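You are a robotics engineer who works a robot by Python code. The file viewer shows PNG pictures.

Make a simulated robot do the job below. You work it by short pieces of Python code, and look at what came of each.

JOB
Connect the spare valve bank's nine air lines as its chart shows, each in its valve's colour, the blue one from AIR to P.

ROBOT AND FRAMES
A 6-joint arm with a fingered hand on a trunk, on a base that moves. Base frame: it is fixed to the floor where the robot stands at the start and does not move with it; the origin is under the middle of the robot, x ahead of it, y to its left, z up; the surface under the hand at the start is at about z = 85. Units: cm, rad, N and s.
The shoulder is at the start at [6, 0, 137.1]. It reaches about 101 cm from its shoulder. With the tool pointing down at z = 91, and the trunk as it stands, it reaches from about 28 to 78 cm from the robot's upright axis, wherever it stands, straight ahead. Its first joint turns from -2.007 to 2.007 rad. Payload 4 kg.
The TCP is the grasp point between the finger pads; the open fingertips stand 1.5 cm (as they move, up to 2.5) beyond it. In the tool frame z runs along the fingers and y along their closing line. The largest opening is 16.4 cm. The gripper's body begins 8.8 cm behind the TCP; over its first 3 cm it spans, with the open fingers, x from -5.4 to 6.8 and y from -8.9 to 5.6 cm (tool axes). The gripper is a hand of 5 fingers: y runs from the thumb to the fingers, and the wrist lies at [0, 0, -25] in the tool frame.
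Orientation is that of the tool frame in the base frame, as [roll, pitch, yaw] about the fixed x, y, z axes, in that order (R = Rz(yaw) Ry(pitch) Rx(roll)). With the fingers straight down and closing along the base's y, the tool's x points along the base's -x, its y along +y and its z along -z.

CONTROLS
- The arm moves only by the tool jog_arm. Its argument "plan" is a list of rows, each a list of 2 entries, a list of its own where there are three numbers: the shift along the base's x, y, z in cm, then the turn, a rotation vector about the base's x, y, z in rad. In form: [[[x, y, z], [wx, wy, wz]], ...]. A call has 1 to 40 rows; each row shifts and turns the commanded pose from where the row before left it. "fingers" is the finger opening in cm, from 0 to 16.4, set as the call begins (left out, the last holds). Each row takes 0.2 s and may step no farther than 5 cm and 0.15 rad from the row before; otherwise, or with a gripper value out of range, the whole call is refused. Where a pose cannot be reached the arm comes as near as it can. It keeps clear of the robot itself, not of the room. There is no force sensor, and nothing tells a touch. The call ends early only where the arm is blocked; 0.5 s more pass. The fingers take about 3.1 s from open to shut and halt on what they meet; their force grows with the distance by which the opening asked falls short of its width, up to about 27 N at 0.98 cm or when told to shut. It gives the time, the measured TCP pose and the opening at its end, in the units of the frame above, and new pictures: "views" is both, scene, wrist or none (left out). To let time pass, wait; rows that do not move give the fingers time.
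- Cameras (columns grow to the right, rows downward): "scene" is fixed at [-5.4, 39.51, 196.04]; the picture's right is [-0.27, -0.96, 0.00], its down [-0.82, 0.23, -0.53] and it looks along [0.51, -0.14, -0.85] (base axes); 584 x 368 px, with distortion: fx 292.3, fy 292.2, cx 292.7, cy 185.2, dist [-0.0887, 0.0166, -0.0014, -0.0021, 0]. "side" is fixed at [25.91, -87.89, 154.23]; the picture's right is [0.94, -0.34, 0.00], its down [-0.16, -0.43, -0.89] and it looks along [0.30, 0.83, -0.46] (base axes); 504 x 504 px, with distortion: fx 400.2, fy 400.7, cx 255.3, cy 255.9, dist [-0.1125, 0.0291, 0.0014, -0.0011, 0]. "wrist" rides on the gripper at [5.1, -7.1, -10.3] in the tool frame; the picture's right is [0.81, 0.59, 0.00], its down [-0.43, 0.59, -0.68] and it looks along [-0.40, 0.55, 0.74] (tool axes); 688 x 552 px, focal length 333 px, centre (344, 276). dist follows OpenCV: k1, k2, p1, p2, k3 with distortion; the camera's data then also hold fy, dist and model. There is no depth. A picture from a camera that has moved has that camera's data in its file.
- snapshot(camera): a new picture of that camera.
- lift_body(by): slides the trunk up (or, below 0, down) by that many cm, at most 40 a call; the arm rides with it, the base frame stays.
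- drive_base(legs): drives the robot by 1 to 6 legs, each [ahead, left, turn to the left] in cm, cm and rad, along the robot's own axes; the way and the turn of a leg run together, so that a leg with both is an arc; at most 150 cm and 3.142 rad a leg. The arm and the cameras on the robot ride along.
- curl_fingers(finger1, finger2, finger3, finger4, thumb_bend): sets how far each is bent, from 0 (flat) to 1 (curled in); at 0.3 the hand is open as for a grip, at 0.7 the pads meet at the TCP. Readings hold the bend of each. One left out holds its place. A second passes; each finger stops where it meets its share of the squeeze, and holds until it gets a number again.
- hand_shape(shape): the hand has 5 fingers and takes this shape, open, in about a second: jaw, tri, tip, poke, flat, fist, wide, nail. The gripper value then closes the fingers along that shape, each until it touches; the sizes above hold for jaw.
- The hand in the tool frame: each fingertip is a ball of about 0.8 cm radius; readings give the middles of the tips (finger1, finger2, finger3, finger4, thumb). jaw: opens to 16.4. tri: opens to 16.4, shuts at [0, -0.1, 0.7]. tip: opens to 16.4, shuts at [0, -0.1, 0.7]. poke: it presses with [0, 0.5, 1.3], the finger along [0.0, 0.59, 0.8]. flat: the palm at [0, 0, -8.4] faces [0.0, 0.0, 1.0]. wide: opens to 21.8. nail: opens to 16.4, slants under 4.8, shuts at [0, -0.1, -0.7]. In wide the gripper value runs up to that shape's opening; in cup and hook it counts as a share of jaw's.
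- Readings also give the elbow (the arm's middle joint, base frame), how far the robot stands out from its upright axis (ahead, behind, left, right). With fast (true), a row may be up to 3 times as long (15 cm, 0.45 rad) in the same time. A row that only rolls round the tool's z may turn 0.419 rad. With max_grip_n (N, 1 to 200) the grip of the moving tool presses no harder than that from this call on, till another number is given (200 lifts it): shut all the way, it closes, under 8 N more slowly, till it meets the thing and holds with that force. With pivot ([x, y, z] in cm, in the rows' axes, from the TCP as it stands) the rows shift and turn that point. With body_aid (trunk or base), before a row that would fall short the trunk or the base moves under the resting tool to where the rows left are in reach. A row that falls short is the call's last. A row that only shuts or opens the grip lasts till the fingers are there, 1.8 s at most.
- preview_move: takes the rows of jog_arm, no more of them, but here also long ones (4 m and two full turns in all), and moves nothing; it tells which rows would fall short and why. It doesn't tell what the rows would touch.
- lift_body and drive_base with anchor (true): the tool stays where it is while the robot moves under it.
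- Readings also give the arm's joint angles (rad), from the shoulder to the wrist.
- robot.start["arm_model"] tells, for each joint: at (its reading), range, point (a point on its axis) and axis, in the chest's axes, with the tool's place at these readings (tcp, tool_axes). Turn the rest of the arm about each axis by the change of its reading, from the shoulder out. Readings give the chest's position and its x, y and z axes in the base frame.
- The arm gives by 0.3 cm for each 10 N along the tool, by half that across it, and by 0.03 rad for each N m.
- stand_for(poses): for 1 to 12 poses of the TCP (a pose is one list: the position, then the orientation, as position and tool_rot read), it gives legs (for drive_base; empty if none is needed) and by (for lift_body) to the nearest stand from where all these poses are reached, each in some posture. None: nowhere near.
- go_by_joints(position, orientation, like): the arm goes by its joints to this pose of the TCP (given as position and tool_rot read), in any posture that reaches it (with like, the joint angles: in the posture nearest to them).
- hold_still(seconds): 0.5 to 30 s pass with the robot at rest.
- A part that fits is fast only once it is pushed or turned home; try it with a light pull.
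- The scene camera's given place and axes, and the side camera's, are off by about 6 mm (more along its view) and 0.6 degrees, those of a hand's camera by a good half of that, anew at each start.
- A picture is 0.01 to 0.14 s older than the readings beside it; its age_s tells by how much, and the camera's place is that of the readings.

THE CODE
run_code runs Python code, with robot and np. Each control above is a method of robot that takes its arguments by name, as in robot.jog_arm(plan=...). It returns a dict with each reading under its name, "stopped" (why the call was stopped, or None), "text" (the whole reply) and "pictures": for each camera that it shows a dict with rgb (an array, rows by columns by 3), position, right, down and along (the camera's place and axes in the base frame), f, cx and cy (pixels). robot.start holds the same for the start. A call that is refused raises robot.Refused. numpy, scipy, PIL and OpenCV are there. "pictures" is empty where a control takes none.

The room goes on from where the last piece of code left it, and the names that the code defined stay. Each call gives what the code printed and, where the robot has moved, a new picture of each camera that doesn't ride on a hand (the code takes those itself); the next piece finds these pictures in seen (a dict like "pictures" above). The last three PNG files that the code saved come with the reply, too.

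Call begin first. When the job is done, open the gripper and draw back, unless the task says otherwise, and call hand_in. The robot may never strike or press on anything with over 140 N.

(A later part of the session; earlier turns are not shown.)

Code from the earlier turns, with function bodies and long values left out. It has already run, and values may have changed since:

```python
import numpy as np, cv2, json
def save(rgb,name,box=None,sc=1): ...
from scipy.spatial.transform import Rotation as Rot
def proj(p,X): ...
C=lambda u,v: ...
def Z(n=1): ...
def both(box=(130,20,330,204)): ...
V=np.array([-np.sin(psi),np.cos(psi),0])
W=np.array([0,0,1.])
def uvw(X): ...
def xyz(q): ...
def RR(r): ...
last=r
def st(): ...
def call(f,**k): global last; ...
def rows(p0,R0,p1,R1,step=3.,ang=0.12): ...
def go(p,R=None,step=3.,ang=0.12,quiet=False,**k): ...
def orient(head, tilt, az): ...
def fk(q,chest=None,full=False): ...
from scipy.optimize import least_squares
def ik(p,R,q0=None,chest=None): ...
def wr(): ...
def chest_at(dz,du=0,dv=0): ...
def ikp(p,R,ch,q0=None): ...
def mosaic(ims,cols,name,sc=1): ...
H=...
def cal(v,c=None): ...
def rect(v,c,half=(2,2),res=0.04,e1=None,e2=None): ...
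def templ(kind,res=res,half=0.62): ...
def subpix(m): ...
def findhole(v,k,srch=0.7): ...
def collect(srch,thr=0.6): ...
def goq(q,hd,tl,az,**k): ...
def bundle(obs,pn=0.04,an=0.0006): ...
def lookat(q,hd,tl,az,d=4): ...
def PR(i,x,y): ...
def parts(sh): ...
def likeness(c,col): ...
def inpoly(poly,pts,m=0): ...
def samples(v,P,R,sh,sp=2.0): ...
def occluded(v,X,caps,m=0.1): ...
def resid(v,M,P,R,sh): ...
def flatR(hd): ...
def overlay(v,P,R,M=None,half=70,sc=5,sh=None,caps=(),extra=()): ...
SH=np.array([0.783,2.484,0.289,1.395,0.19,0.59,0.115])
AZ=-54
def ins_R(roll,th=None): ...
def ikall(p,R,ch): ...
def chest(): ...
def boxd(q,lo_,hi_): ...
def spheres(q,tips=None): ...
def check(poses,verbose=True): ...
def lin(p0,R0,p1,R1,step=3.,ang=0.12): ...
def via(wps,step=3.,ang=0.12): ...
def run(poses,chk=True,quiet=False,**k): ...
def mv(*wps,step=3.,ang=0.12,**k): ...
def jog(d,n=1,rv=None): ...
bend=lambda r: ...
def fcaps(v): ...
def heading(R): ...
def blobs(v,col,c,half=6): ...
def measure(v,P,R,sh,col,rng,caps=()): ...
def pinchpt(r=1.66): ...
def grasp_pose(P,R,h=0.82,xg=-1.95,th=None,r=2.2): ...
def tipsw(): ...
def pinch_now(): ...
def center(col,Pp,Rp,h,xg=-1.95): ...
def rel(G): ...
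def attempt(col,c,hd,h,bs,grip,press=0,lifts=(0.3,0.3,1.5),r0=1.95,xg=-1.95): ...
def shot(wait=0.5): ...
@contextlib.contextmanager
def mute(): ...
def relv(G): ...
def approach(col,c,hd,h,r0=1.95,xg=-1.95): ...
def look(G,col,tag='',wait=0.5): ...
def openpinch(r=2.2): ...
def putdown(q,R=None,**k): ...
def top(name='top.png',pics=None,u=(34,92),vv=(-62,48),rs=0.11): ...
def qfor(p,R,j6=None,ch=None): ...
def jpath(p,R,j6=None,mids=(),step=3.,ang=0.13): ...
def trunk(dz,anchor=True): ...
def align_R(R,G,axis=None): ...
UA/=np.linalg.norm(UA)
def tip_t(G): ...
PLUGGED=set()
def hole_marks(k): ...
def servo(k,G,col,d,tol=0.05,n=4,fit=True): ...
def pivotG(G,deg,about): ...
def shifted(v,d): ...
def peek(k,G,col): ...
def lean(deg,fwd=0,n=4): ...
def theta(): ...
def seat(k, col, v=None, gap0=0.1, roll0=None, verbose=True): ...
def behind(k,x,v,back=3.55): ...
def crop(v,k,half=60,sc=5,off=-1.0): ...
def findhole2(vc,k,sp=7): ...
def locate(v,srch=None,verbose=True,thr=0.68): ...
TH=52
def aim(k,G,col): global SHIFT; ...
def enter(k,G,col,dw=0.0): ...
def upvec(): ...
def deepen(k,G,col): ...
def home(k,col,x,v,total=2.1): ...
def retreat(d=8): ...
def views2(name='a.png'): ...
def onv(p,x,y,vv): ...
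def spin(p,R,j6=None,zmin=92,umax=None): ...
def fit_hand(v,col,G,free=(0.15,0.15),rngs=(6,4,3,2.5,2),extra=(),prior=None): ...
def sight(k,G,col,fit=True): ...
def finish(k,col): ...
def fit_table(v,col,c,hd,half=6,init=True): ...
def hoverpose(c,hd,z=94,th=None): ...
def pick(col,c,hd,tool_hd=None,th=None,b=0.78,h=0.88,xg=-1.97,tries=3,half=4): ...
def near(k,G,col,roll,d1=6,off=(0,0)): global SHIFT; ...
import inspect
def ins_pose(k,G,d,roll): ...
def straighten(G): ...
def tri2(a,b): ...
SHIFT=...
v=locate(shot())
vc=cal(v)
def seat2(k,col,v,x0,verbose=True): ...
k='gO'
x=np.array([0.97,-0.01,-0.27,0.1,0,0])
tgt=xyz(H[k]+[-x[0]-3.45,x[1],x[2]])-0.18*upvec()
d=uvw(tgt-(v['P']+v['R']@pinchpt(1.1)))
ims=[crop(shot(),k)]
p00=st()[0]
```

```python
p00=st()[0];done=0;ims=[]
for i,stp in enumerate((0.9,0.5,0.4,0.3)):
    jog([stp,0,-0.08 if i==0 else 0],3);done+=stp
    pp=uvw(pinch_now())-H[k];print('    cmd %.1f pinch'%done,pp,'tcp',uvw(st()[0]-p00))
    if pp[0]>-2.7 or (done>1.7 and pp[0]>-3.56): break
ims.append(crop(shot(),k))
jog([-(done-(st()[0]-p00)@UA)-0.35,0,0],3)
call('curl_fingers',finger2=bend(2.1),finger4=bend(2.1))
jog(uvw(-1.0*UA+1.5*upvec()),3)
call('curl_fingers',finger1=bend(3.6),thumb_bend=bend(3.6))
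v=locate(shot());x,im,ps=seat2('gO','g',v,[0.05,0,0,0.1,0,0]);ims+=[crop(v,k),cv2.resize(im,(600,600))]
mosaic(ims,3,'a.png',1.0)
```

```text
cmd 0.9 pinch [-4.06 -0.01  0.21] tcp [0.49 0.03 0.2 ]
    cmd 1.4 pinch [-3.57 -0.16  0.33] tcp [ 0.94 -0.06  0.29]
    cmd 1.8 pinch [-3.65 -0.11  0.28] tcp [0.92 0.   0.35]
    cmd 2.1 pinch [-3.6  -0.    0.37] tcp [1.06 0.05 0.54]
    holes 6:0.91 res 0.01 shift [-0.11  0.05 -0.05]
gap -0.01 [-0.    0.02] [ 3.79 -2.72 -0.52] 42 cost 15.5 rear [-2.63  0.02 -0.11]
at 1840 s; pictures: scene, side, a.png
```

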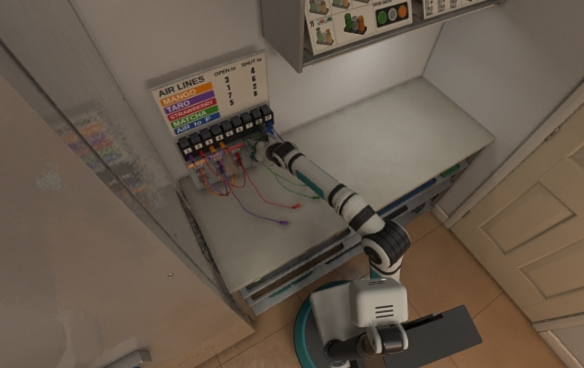

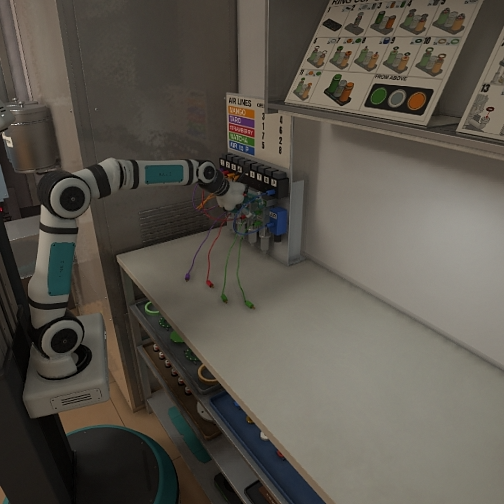

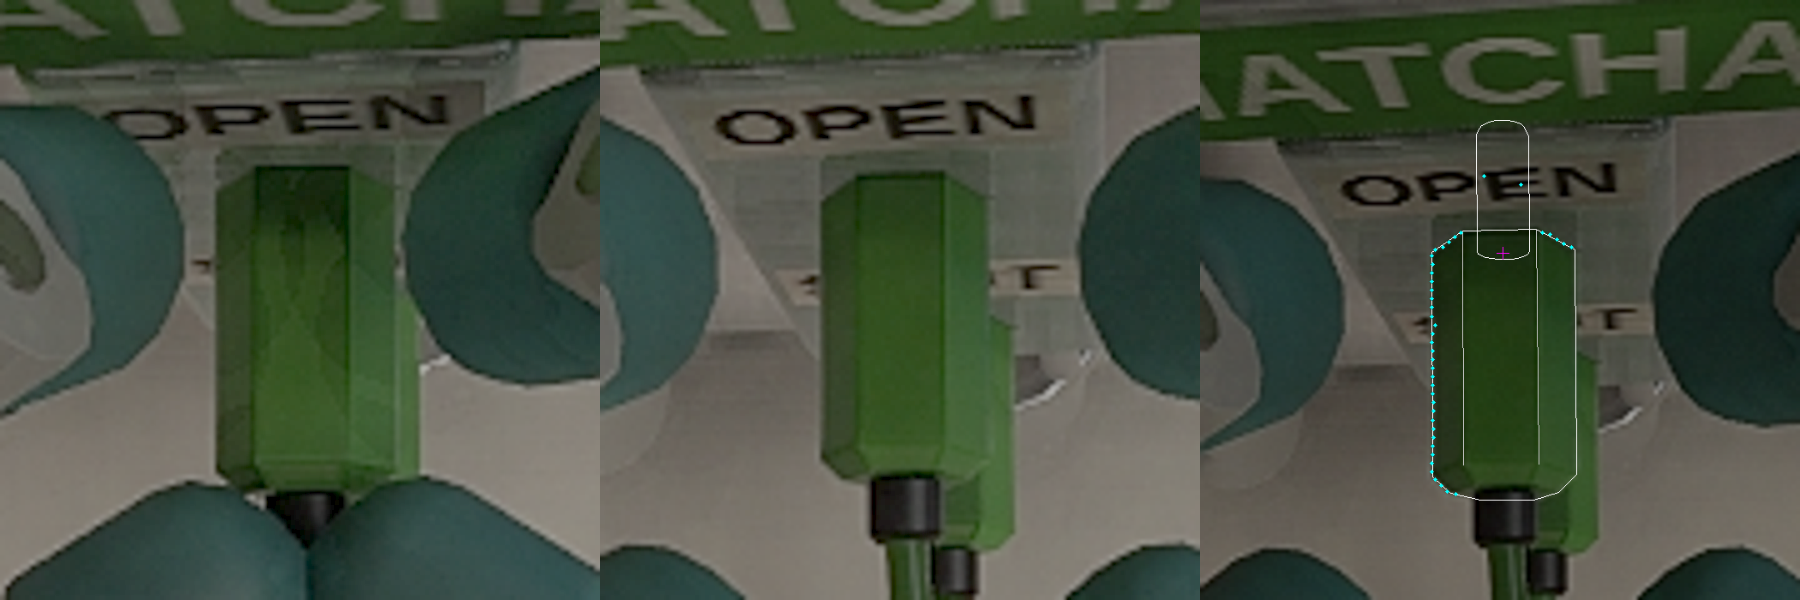

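```python
retreat(6)
mv((xyz([61,14.5,110]),orient(20,45,AZ)),step=1.5,ang=0.06)
mv((xyz([55,15,109]),orient(45,TH,AZ)),step=1.5,ang=0.06)
trunk(-30);trunk(-6)
for dv in (0,5,10):
  for kk in '5678':
    print(dv,kk,[(dz,roll,[np.round(q[4:],1).tolist() for th in (42,49) for q in ikall(xyz([75,H[kk][1],113.3]),ins_R(roll,th),chest_at(dz,0,dv))]) for dz in (-5,-18) for roll in (8,16)])
top()
```

```text
check ok e 0.00 jump 0.08 j4..6 [-0.06  0.65  2.19] [0.23 0.74 2.71] {}
  at [ 61.22  14.47 110.27] err [ 0.22 -0.03  0.27] 0.005 q [0.22, 0.749, 2.199]
  check ok e 0.00 jump 0.12 j4..6 [0.31 0.75 1.32] [0.83 0.93 2.08] {}
  at [ 54.88  15.19 108.96] err [-0.12  0.19 -0.04] 0.008 q [0.84, 0.92, 1.312]
0 5 [(-5, 8, [[-1.2, 0.4, -2.4], [-1.6, 0.4, -1.9]]), (-5, 16, [[-1.2, 0.6, -2.4], [-1.5, 0.6, -2.1]]), (-18, 8, [[-0.8, 0.6, -2.8], [-1.1, 0.5, -2.5]]), (-18, 16, [[-0.9, 0.7, -2.8], [-1.2, 0.6, -2.5]])]
0 6 [(-5, 8, [[-1.2, 0.4, -2.3], [-1.7, 0.4, -1.9]]), (-5, 16, [[-1.2, 0.5, -2.4], [-1.6, 0.5, -2.0]]), (-18, 8, [[-0.8, 0.5, -2.8], [-1.1, 0.4, -2.5]]), (-18, 16, [[-0.9, 0.6, -2.8], [-1.2, 0.6, -2.5]])]
0 7 [(-5, 8, [[-1.3, 0.3, -2.3], [-1.8, 0.4, -1.8]]), (-5, 16, [[-1.3, 0.5, -2.4], [-1.7, 0.5, -2.0]]), (-18, 8, [[-0.8, 0.5, -2.9], [-1.2, 0.4, -2.5]]), (-18, 16, [[-0.9, 0.6, -2.8], [-1.2, 0.5, -2.5]])]
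0 8 [(-5, 8, [[-1.4, 0.3, -2.3], [-2.0, 0.3, -1.7]]), (-5, 16, [[-1.4, 0.4, -2.3], [-1.8, 0.4, -1.9]]), (-18, 8, [[-0.7, 0.4, -3.0], [-1.2, 0.3, -2.5]]), (-18, 16, [[-0.9, 0.5, -2.9], [-1.3, 0.4, -2.5]])]
5 5 [(-5, 8, [[-1.2, 0.4, -2.3], [-1.7, 0.4, -1.8]]), (-5, 16, [[-1.3, 0.5, -2.4], [-1.6, 0.5, -2.0]]), (-18, 8, [[-0.8, 0.5, -2.8], [-1.2, 0.4, -2.5]]), (-18, 16, [[-0.9, 0.6, -2.8], [-1.2, 0.5, -2.5]])]
5 6 [(-5, 8, [[-1.3, 0.3, -2.3], [-1.9, 0.4, -1.7]]), (-5, 16, [[-1.3, 0.5, -2.4], [-1.8, 0.5, -1.9]]), (-18, 8, [[-0.8, 0.5, -2.9], [-1.2, 0.4, -2.5]]), (-18, 16, [[-0.9, 0.6, -2.8], [-1.3, 0.5, -2.5]])]
5 7 [(-5, 8, [[-1.4, 0.3, -2.3], [-2.0, 0.3, -1.6]]), (-5, 16, [[-1.4, 0.4, -2.3], [-1.9, 0.4, -1.9]]), (-18, 8, [[-0.7, 0.4, -3.0], [-1.2, 0.3, -2.5]]), (-18, 16, [[-0.9, 0.5, -2.9], [-1.3, 0.4, -2.5]])]
5 8 [(-5, 8, [[-1.5, 0.2, -2.3], [-2.2, 0.3, -1.5]]), (-5, 16, [[-1.5, 0.4, -2.3], [-2.0, 0.4, -1.8]]), (-18, 8, [[-1.2, 0.2, -2.6]]), (-18, 16, [[-0.9, 0.5, -2.9], [-1.3, 0.4, -2.5]])]
10 5 [(-5, 8, [[-1.3, 0.3, -2.3], [-1.9, 0.3, -1.7]]), (-5, 16, [[-1.3, 0.4, -2.4], [-1.8, 0.5, -1.9]]), (-18, 8, [[-0.8, 0.4, -2.9], [-1.2, 0.3, -2.5]]), (-18, 16, [[-0.9, 0.6, -2.8], [-1.3, 0.5, -2.5]])]
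10 6 [(-5, 8, [[-1.4, 0.3, -2.3], [-2.1, 0.3, -1.6]]), (-5, 16, [[-1.4, 0.4, -2.3], [-1.9, 0.4, -1.9]]), (-18, 8, [[-0.7, 0.4, -3.0], [-1.2, 0.3, -2.5]]), (-18, 16, [[-0.9, 0.5, -2.9], [-1.3, 0.4, -2.5]])]
10 7 [(-5, 8, [[-1.5, 0.2, -2.3], [-2.3, 0.3, -1.5]]), (-5, 16, [[-1.5, 0.3, -2.3], [-2.0, 0.4, -1.8]]), (-18, 8, [[-1.2, 0.2, -2.6]]), (-18, 16, [[-0.9, 0.4, -2.9], [-1.3, 0.3, -2.5]])]
10 8 [(-5, 8, [[-1.6, 0.2, -2.2], [-2.5, 0.3, -1.3]]), (-5, 16, [[-1.6, 0.3, -2.3], [-2.2, 0.3, -1.7]]), (-18, 8, [[-1.1, 0.2, -2.7]]), (-18, 16, [[-1.4, 0.3, -2.5]])]
at 1853 s; pictures: scene, side, top.png
```

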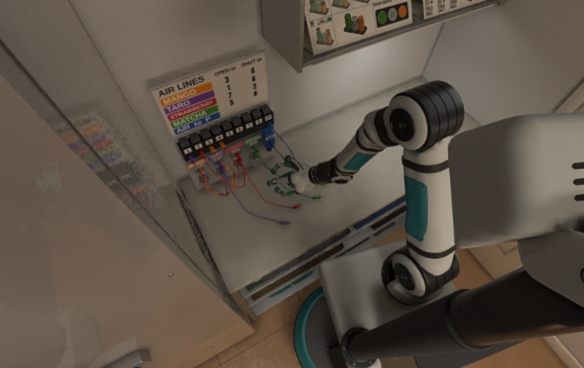

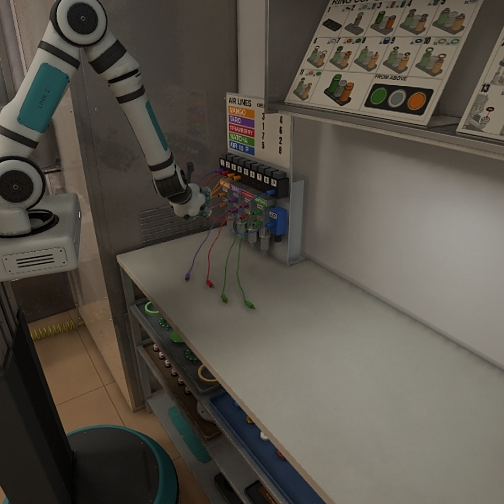

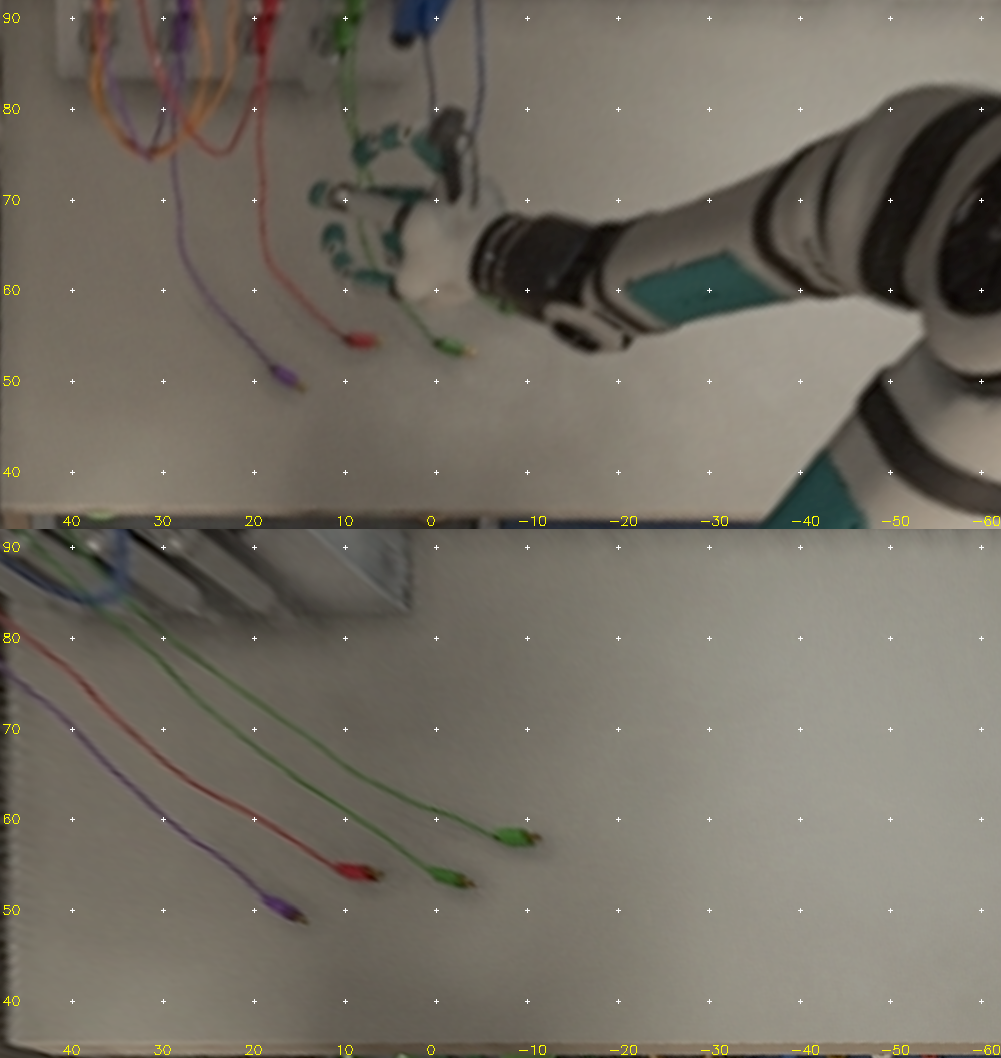

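```python
mv((xyz([52,10,108]),None),step=2)
d=xyz([0,5,0]);r=call('drive_base',legs=[[float(d[0]),float(d[1]),0]])
print(uvw(np.array(last['chest position'])),uvw(st()[0]))
trunk(-4)
c=(50.3,16.3)
spin(xyz([49,14,106]),orient(-70,40,AZ),-1.3)
print([(hd,[np.round(q[3:],2) for z in (87,94) for q in ikall(*hoverpose(c,hd,z),chest())]) for hd in (-100,-105,-110,-115)])
mv(hoverpose(c,-103,95),step=2)
v=shot();Pp,Rp,im0=fit_table(v,'p',c,-125,3);save(v['rgb'],'b.png')
```

```text
check ok e 0.00 jump 0.06 j4..6 [ 1.93  0.75 -0.31] [ 2.01  0.79 -0.28] {}
  at [ 52.05  10.11 107.97] err [ 0.05  0.11 -0.03] 0.002 q [1.929, 0.794, -0.314]
[  0.16   9.97 130.92] [ 51.97  15.01 107.91]
  check ok e 0.00 jump 0.16 j4..6 [-1.    0.82 -1.25] [ 1.82  1.23 -0.33] {}
  at [ 48.84  14.13 106.02] err [-0.16  0.13  0.02] 0.006 q [-1.0, 0.859, -1.201]
[(-100, [array([ 1.36, -0.69,  1.23, -0.98]), array([ 1.47, -0.66,  1.28, -1.01])]), (-105, [array([ 1.31, -0.63,  1.27, -0.98]), array([ 1.41, -0.61,  1.33, -1.01])]), (-110, [array([ 1.25, -0.57,  1.32, -0.97]), array([ 1.35, -0.55,  1.37, -1.  ])]), (-115, [array([ 1.19, -0.52,  1.36, -0.96])])]
  check ok e 0.00 jump 0.12 j4..6 [-0.94  0.92 -1.17] [-0.62  1.32 -1.02] {}
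  at [50.86 18.86 95.04] err [-0.07 -0.17  0.04] 0.006 q [-0.621, 1.316, -1.012]
  plug [  49.51   14.93 -121.97   85.71] n 77 good 76 tip 16
at 1866 s; pictures: scene, side, b.png
```

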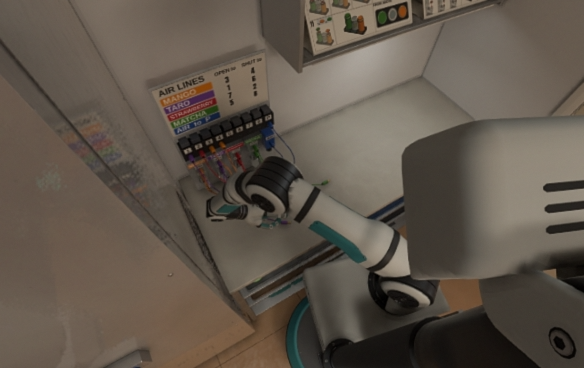

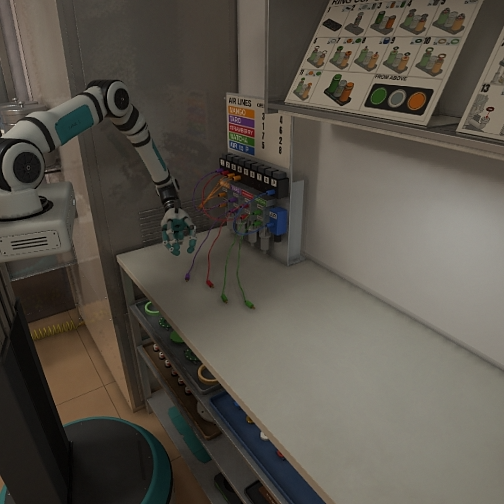

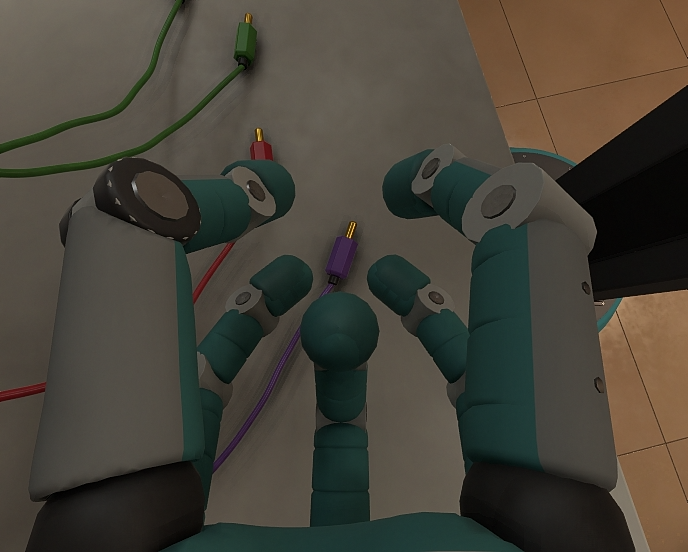

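```python
G=pick('p',c,-122,tool_hd=-108,half=3)
mv((xyz([53,17,93]),orient(-90,TH,AZ)),(xyz([57,19,102]),orient(-60,TH,AZ)),(xyz([63,19,110]),orient(-35,TH,AZ)),step=1.3)
G,im,v=look(G,'p','up')
views2('b.png')
```

```text
plug [  49.52   14.92 -122.13   85.7 ] n 77 good 77 tip 16
    open [-2.09  1.65  0.11 -0.26] mismatch 14
    closed along,side,above,pitch [-2.06  1.04  0.79  4.11] plug z 85.76 tip h [1.4  1.43] 0.7 0.7
    lifted along,side,above,pitch [-2.05  1.04  0.83  4.8 ] plug z 87.58 tip h [3.21 3.24] 0.7 0.7
  check ok e 0.00 jump 0.06 j4..6 [-1.6   0.78 -1.27] [-0.65  1.27 -0.99] {}
  at [ 63.22  18.98 110.04] err [ 0.22 -0.02  0.04] 0.009 q [-1.6, 0.77, -1.278]
    up along,side,above,pitch [-2.02  1.04  0.78  7.36] plug z 109.22 tip h [24.73 24.76] 0.7 0.71
at 1882 s; pictures: scene, side, pick0.png, b.png
```

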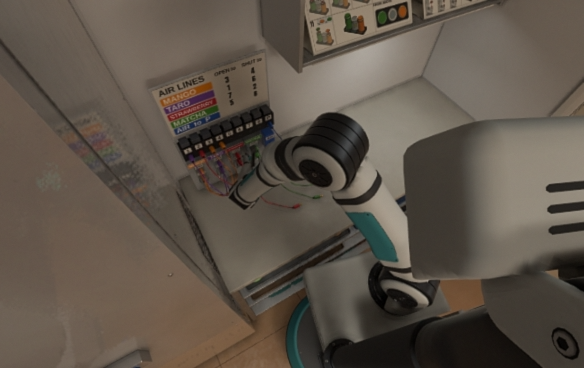

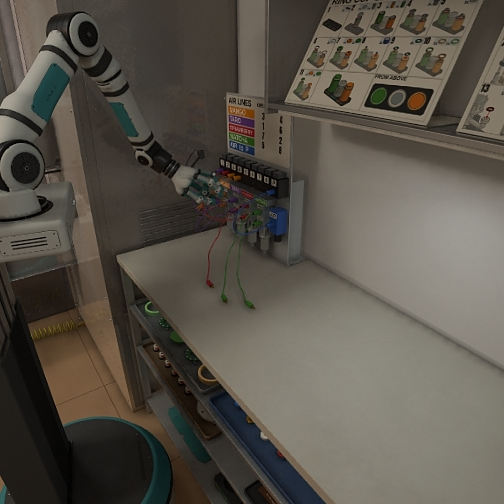

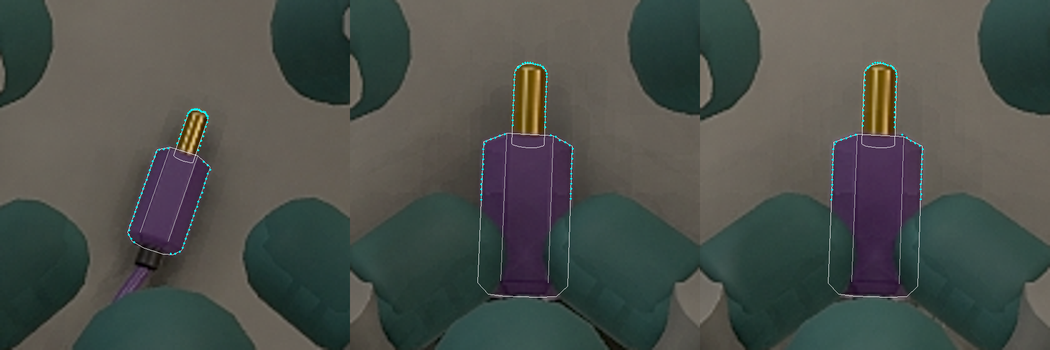

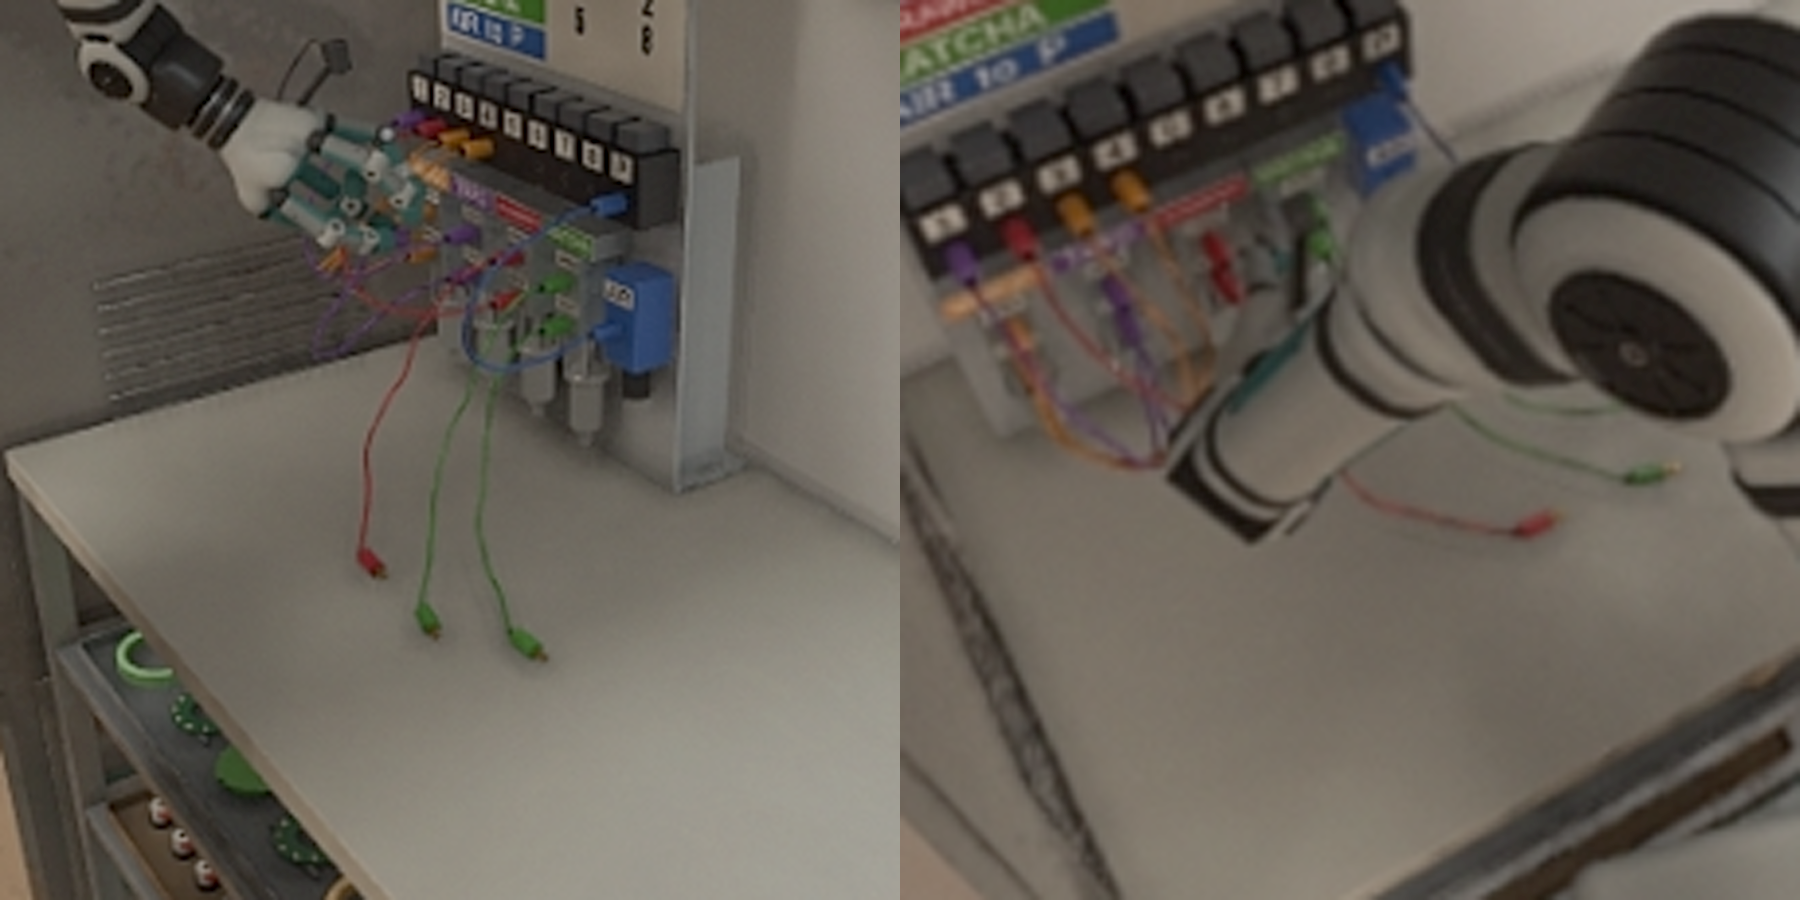

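```python
trunk(-10)
mv((xyz([67,18.5,113.5]),ins_R(16)),step=1.2,ang=0.08)
G,e,im,v=sight('6',G,'p')
G=near('6',G,'p',15,d1=5,off=(0,0))
print(theta(),last['joint angles'])
views2('b.png')
```

```text
check ok e 0.00 jump 0.06 j4..6 [-2.03  0.48 -1.7 ] [-1.54  0.75 -1.47] {}
  at [ 66.99  18.32 113.46] err [-0.01 -0.18 -0.04] 0.007 q [-2.009, 0.489, -1.709]
    holes 8:0.86 7:0.81 6:0.78 res 0.11 shift [-0.05  0.06 -0.06]
    tip-hole [-8.15 -0.26  0.16] yaw 0.6 pitch 9.2 grip [-1.99  1.04  0.71  9.23] tip_t [ 1.23 -1.43  3.12] | free [0.74 9.49] [ 1.22 -1.43  3.14]
  check ok e 0.00 jump 0.27 j4..6 [-1.84  0.37 -2.4 ] [-1.36  0.42 -1.9 ] {}
  at [ 69.96  18.9  113.7 ] err [-0.23  0.28 -0.06] 0.007 q [-1.384, 0.375, -2.365]
    holes 8:0.85 7:0.85 6:0.85 5:0.83 res 0.11 shift [-0.01  0.07  0.  ]
    tip-hole [-5.28  0.3   0.01] yaw 0.2 pitch 0.6 grip [-1.99  1.04  0.72  9.57] tip_t [ 1.23 -1.44  3.11] | free [ 0.9  10.75] [ 1.2  -1.39  3.22]
  check ok e 0.00 jump 0.07 j4..6 [-1.34  0.37 -2.49] [-1.28  0.38 -2.42] {}
  at [ 72.23  18.78 113.74] err [ 0.02  0.21 -0.03] 0.006 q [-1.267, 0.375, -2.503]
    holes 8:0.77 7:0.78 6:0.80 5:0.80 res 0.08 shift [-0.08 -0.05 -0.04]
    tip-hole [-3.03 -0.   -0.  ] yaw -0.4 pitch 0.5 grip [-1.98  1.04  0.71 10.06] tip_t [ 1.26 -1.44  3.08] | free [ 0.77 10.52] [ 1.24 -1.44  3.11]
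42.263225464025666 [-0.553, 0.473, 0.0, 1.857, -1.271, 0.374, -2.499]
at 1890 s; pictures: scene, side, a.png, b.png
```

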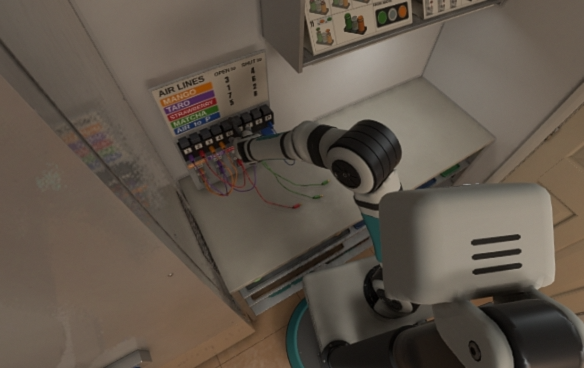

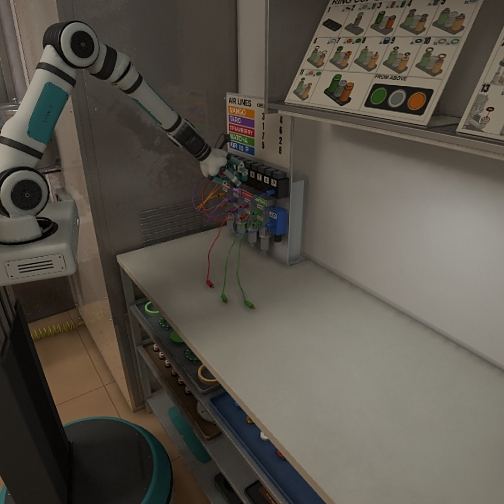

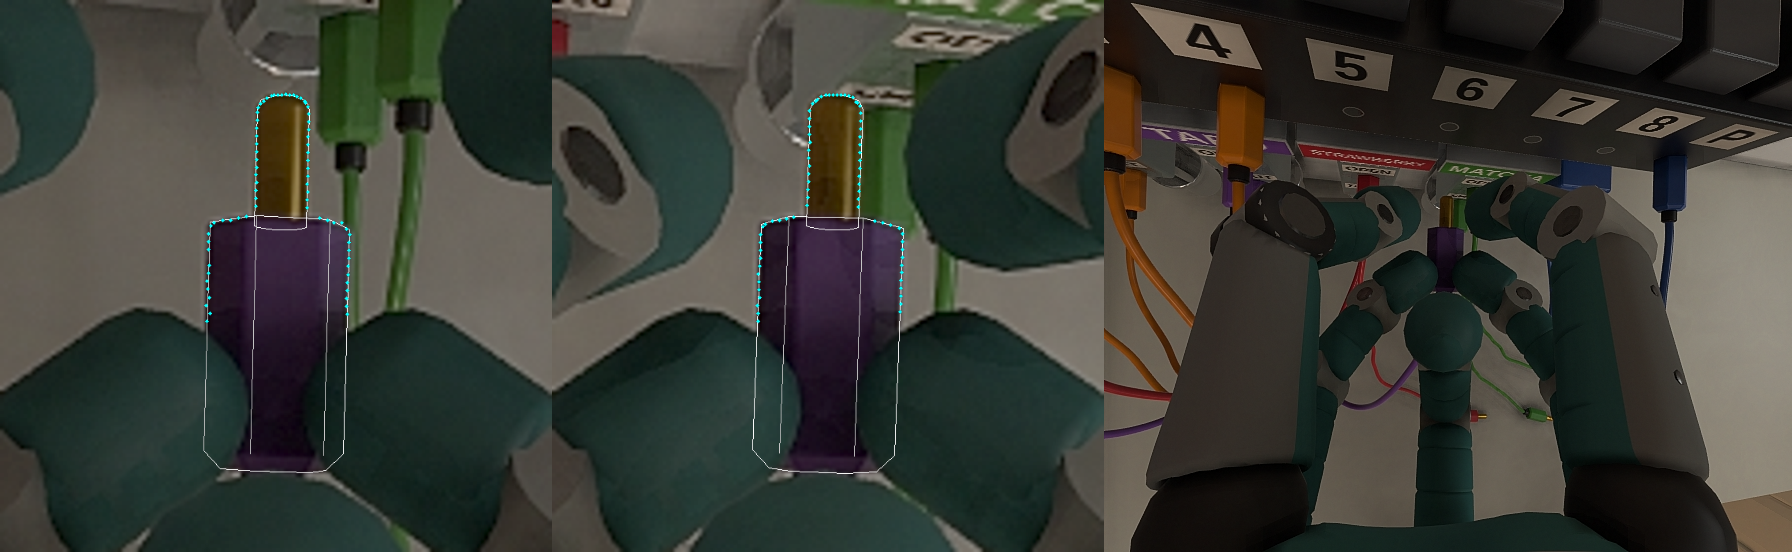

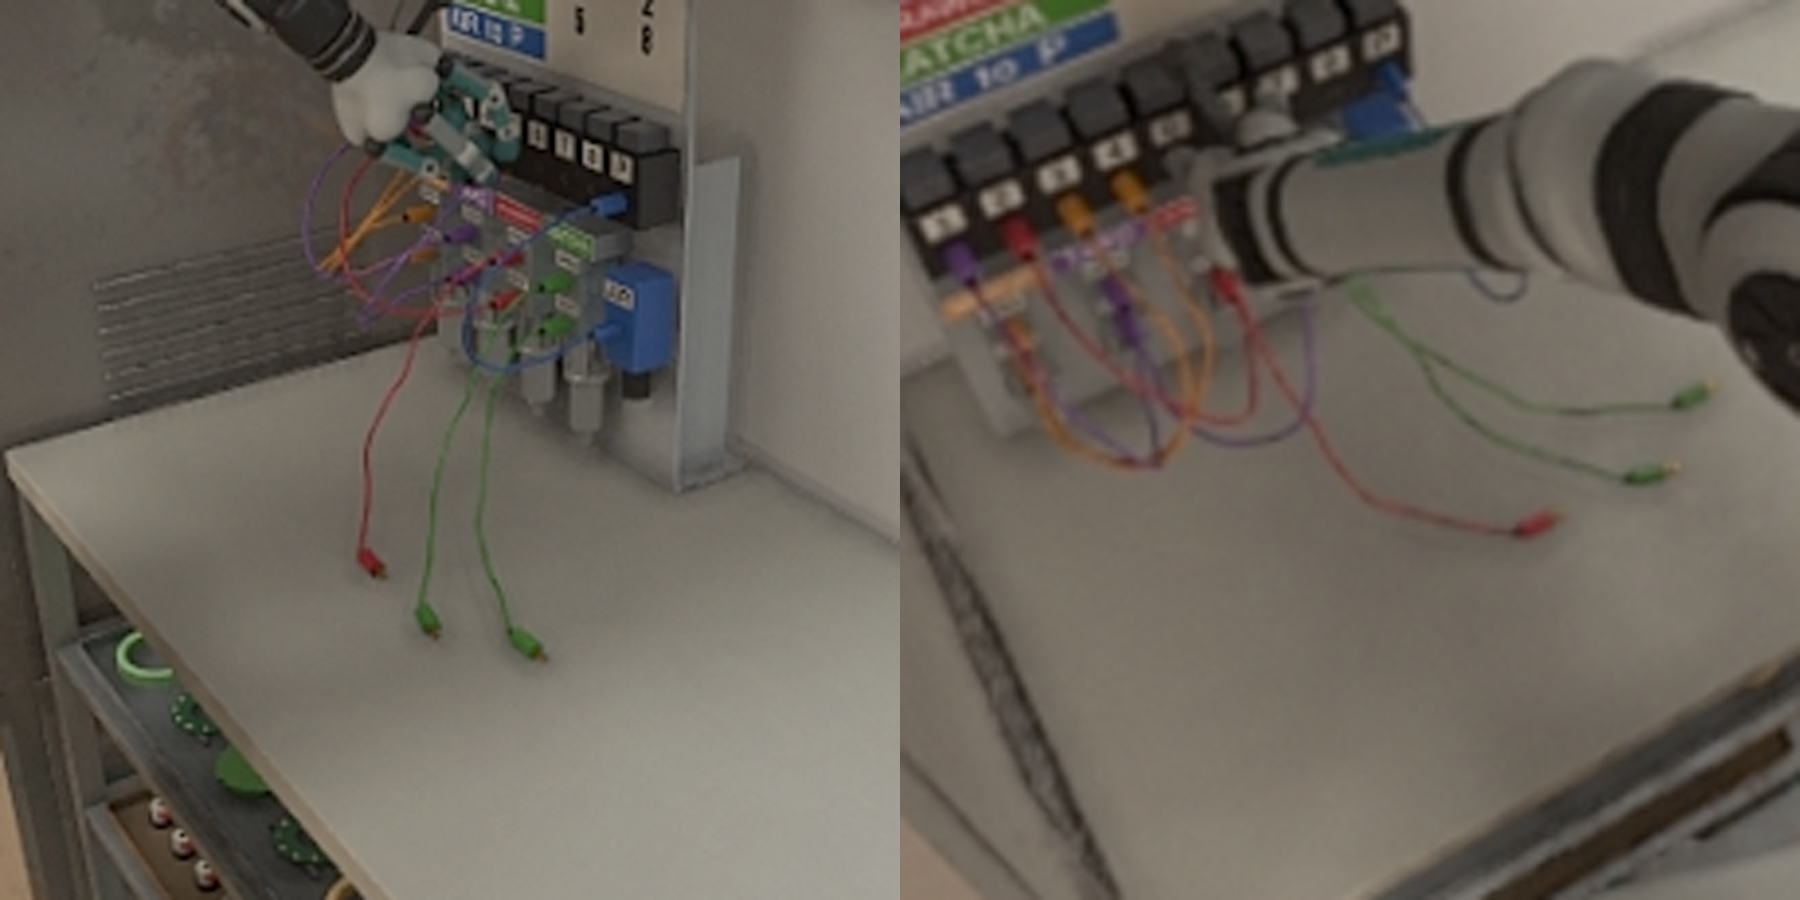

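```python
S0=SHIFT.copy()
e=enter('6',G,'p')
if np.linalg.norm(SHIFT-S0)>0.15: SHIFT=S0
```

```text
tip-hole [-3.03  0.   -0.01] holes 4 shift [-0.08 -0.05 -0.04]
    tip-hole [-1.34 -0.08  0.05] holes 3 shift [-0.06  0.02 -0.05]
    tip-hole [-0.5   0.01 -0.06] holes 1 shift [-0.07 -0.03 -0.04]
    tip-hole [ 0.44 -0.06  0.02] holes 0 shift [-0.07 -0.02 -0.04]
    tips [0.74, 0.94, 0.4] [-1.0, -0.44, 0.28] theta 42.3
at 1895 s; pictures: scene, side, a.png
```

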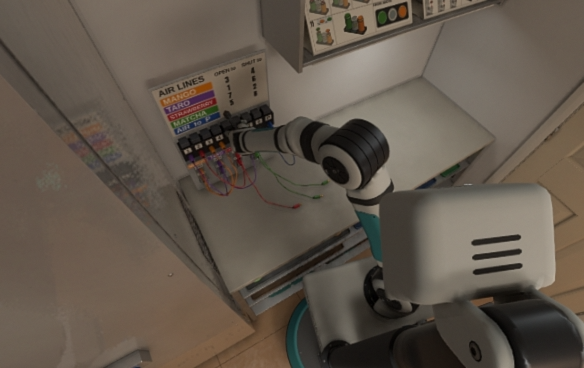

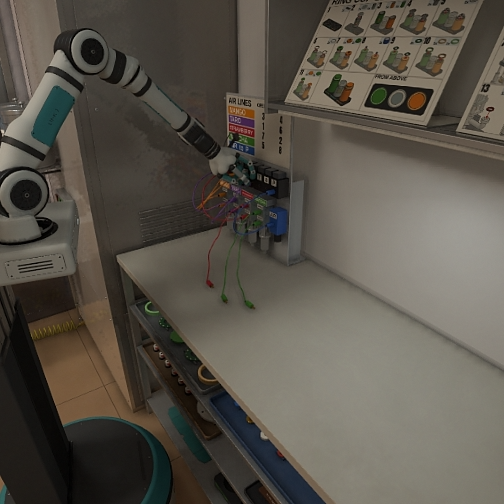

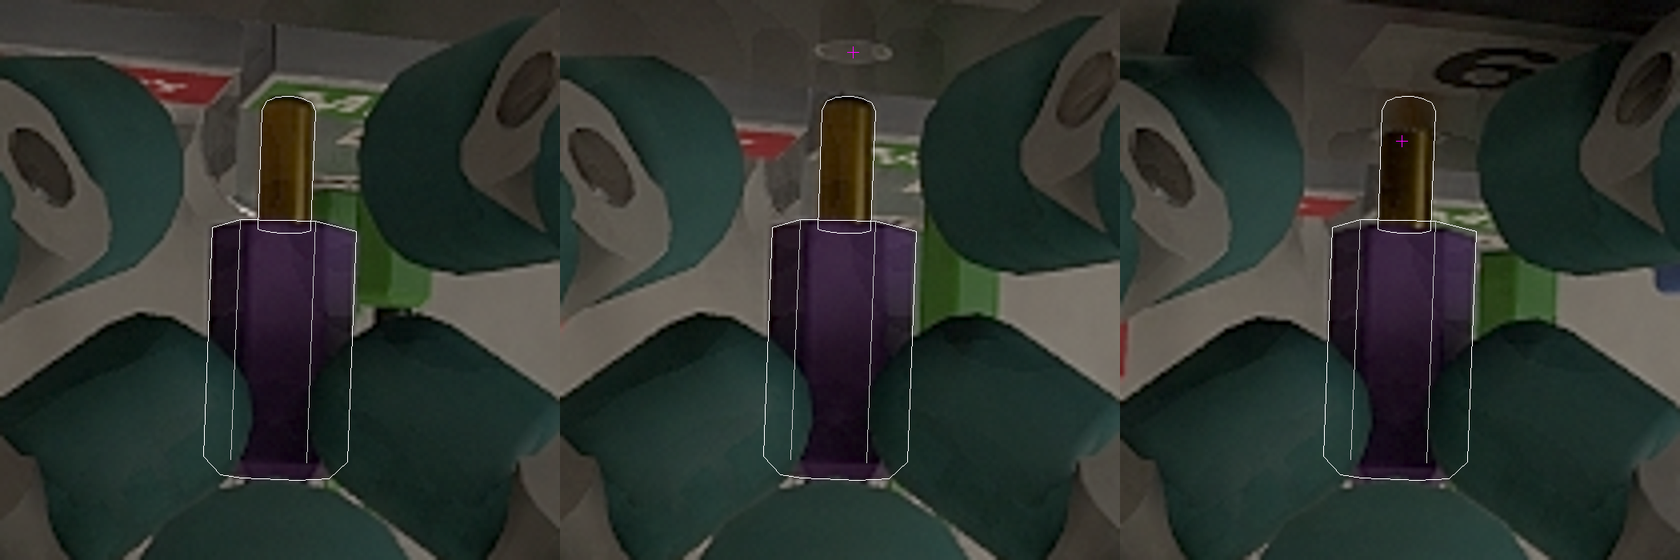

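```python
def pinlen(v,k):
    vc=cal(v);us=np.arange(0,1.5,0.03);X=np.array([xyz(H[k])-UA*a+upvec()*0.2 for a in us]);q=proj(vc,X).astype(np.float32)
    c=cv2.remap(v['rgb'].astype(np.float32),q[None,:,0],q[None,:,1],cv2.INTER_LINEAR)[0]
    return ''.join('#' if (r>1.5*b+4 and 0.62<g/max(r,1)<0.95) else '.' for r,g,b in c)
def deepen1(k):
    call('curl_fingers',finger1=bend(2.05),thumb_bend=bend(2.05))
    jog([0.25,0,0],2)
    lean(max(0,48-theta()),0.15)
    call('curl_fingers',finger1=bend(1.7),thumb_bend=bend(1.7))
    jog([0.6,0,0],4);v=shot();im1=crop(v,k);print('    pinch',uvw(pinch_now())-H[k],'theta %.1f'%theta(),pinlen(v,k))
    save(im1,'a.png')
def finish2(k,col):
    jog([-0.35,0,0],2)
    call('curl_fingers',finger2=bend(2.1),finger4=bend(2.1))
    jog(uvw(-1.6*UA+0.2*upvec()),3)
    call('curl_fingers',finger1=bend(2.9),thumb_bend=bend(2.9))
    PLUGGED.add(k)
    x,im,v=seat(k,col,None,0.5,np.arctan2(-(upvec()@V),upvec()@W));ims=[cv2.resize(im,(600,600))]
    if 0.05<x[0]<0.95 and abs(x[4:]).max()<0.2:
        x,v,ims2=home(k,col,x,v);ims+=ims2
    else: print('NOT PUSHED HOME')
    mosaic(ims,4,'c.png',0.75)
    return x
deepen1('6')
```

```text
pinch [-2.38  0.17  0.45] theta 47.8 ..................................................
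at 1900 s; pictures: scene, side, a.png
```

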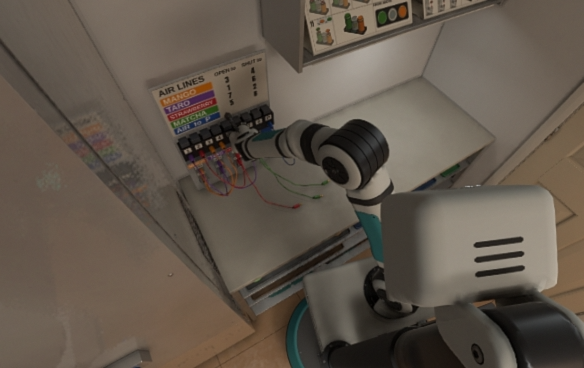

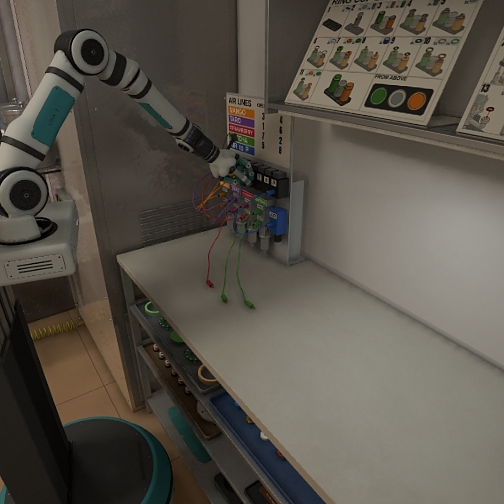

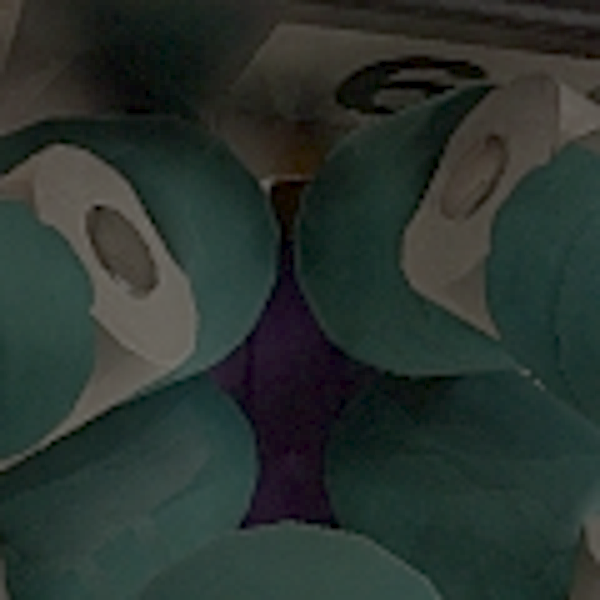

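```python
x=finish2('6','p');print(x)
```

```text
no holes seen
    seat gap 0.62 off [-0.04 -0.07] roll,pitch,yaw [-14.99  -2.47   0.65] n 55
    to behind [-0.28 -0.29 -0.67]
    clamp [-4.18 -0.04  0.36]
    cmd 0.9 pinch [-4.1   0.11  0.13] tcp [0.18 0.18 0.01]
    cmd 1.4 pinch [-3.95  0.14  0.02] tcp [ 0.39  0.2  -0.01]
    cmd 1.8 pinch [-4.01 -0.09  0.17] tcp [0.48 0.05 0.23]
    cmd 2.1 pinch [-4.01  0.09 -0.09] tcp [0.57 0.22 0.05]
    no holes seen
    seat gap 0.26 off [0.03 0.  ] roll,pitch,yaw [-12.68  -1.82   0.8 ] n 64
[ 0.26  0.03  0.   -0.22 -0.03  0.01]
at 1916 s; pictures: scene, side, c.png
```

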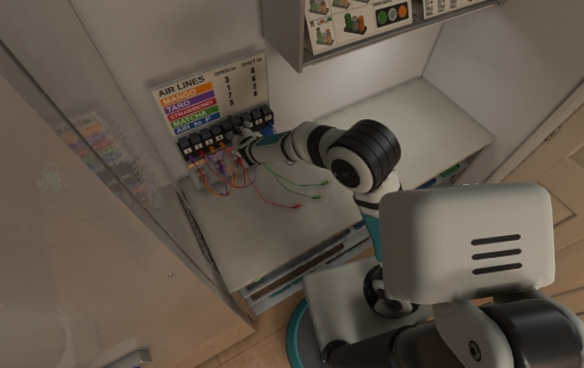

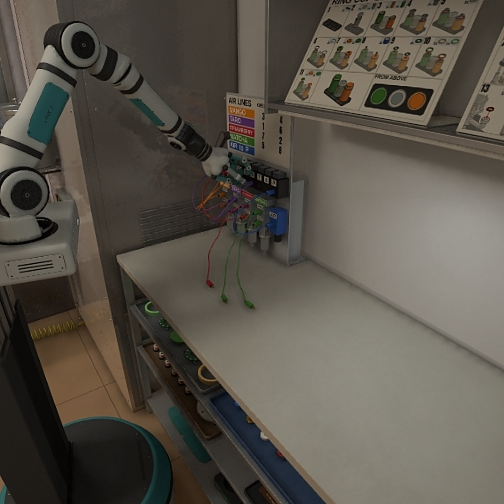

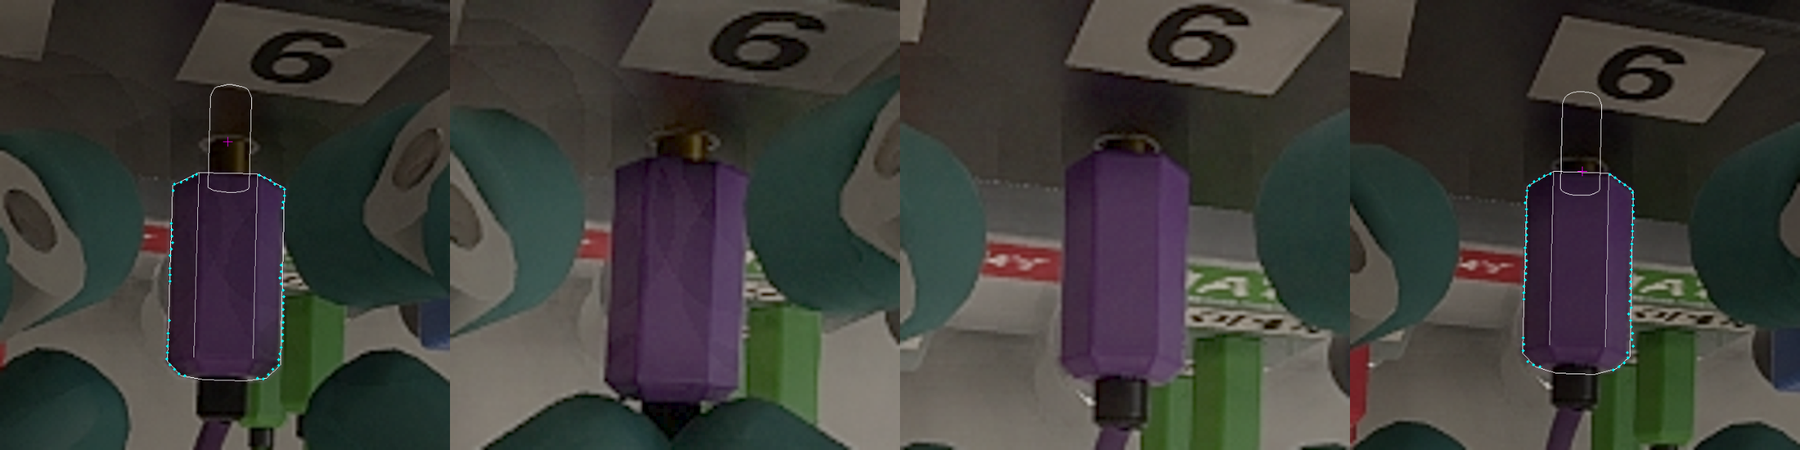

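```python
k='6'
x,im,v=seat(k,'p',None,0.25,x[3])
tgt=xyz(H[k]+[-x[0]-3.5,-0.1,0.05])-0.18*upvec();d=uvw(tgt-(v['P']+v['R']@pinchpt(1.1)));print('to behind',d)
jog(d,4)
call('curl_fingers',finger2=0.78,finger4=0.78);call('hold_still',seconds=0.5)
print('clamp',uvw(pinch_now())-H[k]);ims=[crop(shot(),k)]
p00=st()[0];done=0
for stp in (0.7,0.4,0.3):
    jog([stp,0,0],3);done+=stp
    pp=uvw(pinch_now())-H[k];print('    cmd %.1f pinch'%done,pp,'tcp',uvw(st()[0]-p00));ims.append(crop(shot(),k))
mosaic(ims,4,'a.png',0.75)
```

```text
no holes seen
    seat gap 0.26 off [0.03 0.  ] roll,pitch,yaw [-11.79  -1.33   0.72] n 61
to behind [ 0.94 -0.4  -1.37]
clamp [-3.99  0.15  0.33]
    cmd 0.7 pinch [-3.77  0.17  0.45] tcp [0.3  0.08 0.2 ]
    cmd 1.1 pinch [-3.72  0.17  0.31] tcp [0.36 0.12 0.23]
    cmd 1.4 pinch [-3.67  0.1   0.38] tcp [0.53 0.06 0.25]
at 1924 s; pictures: scene, side, a.png
```

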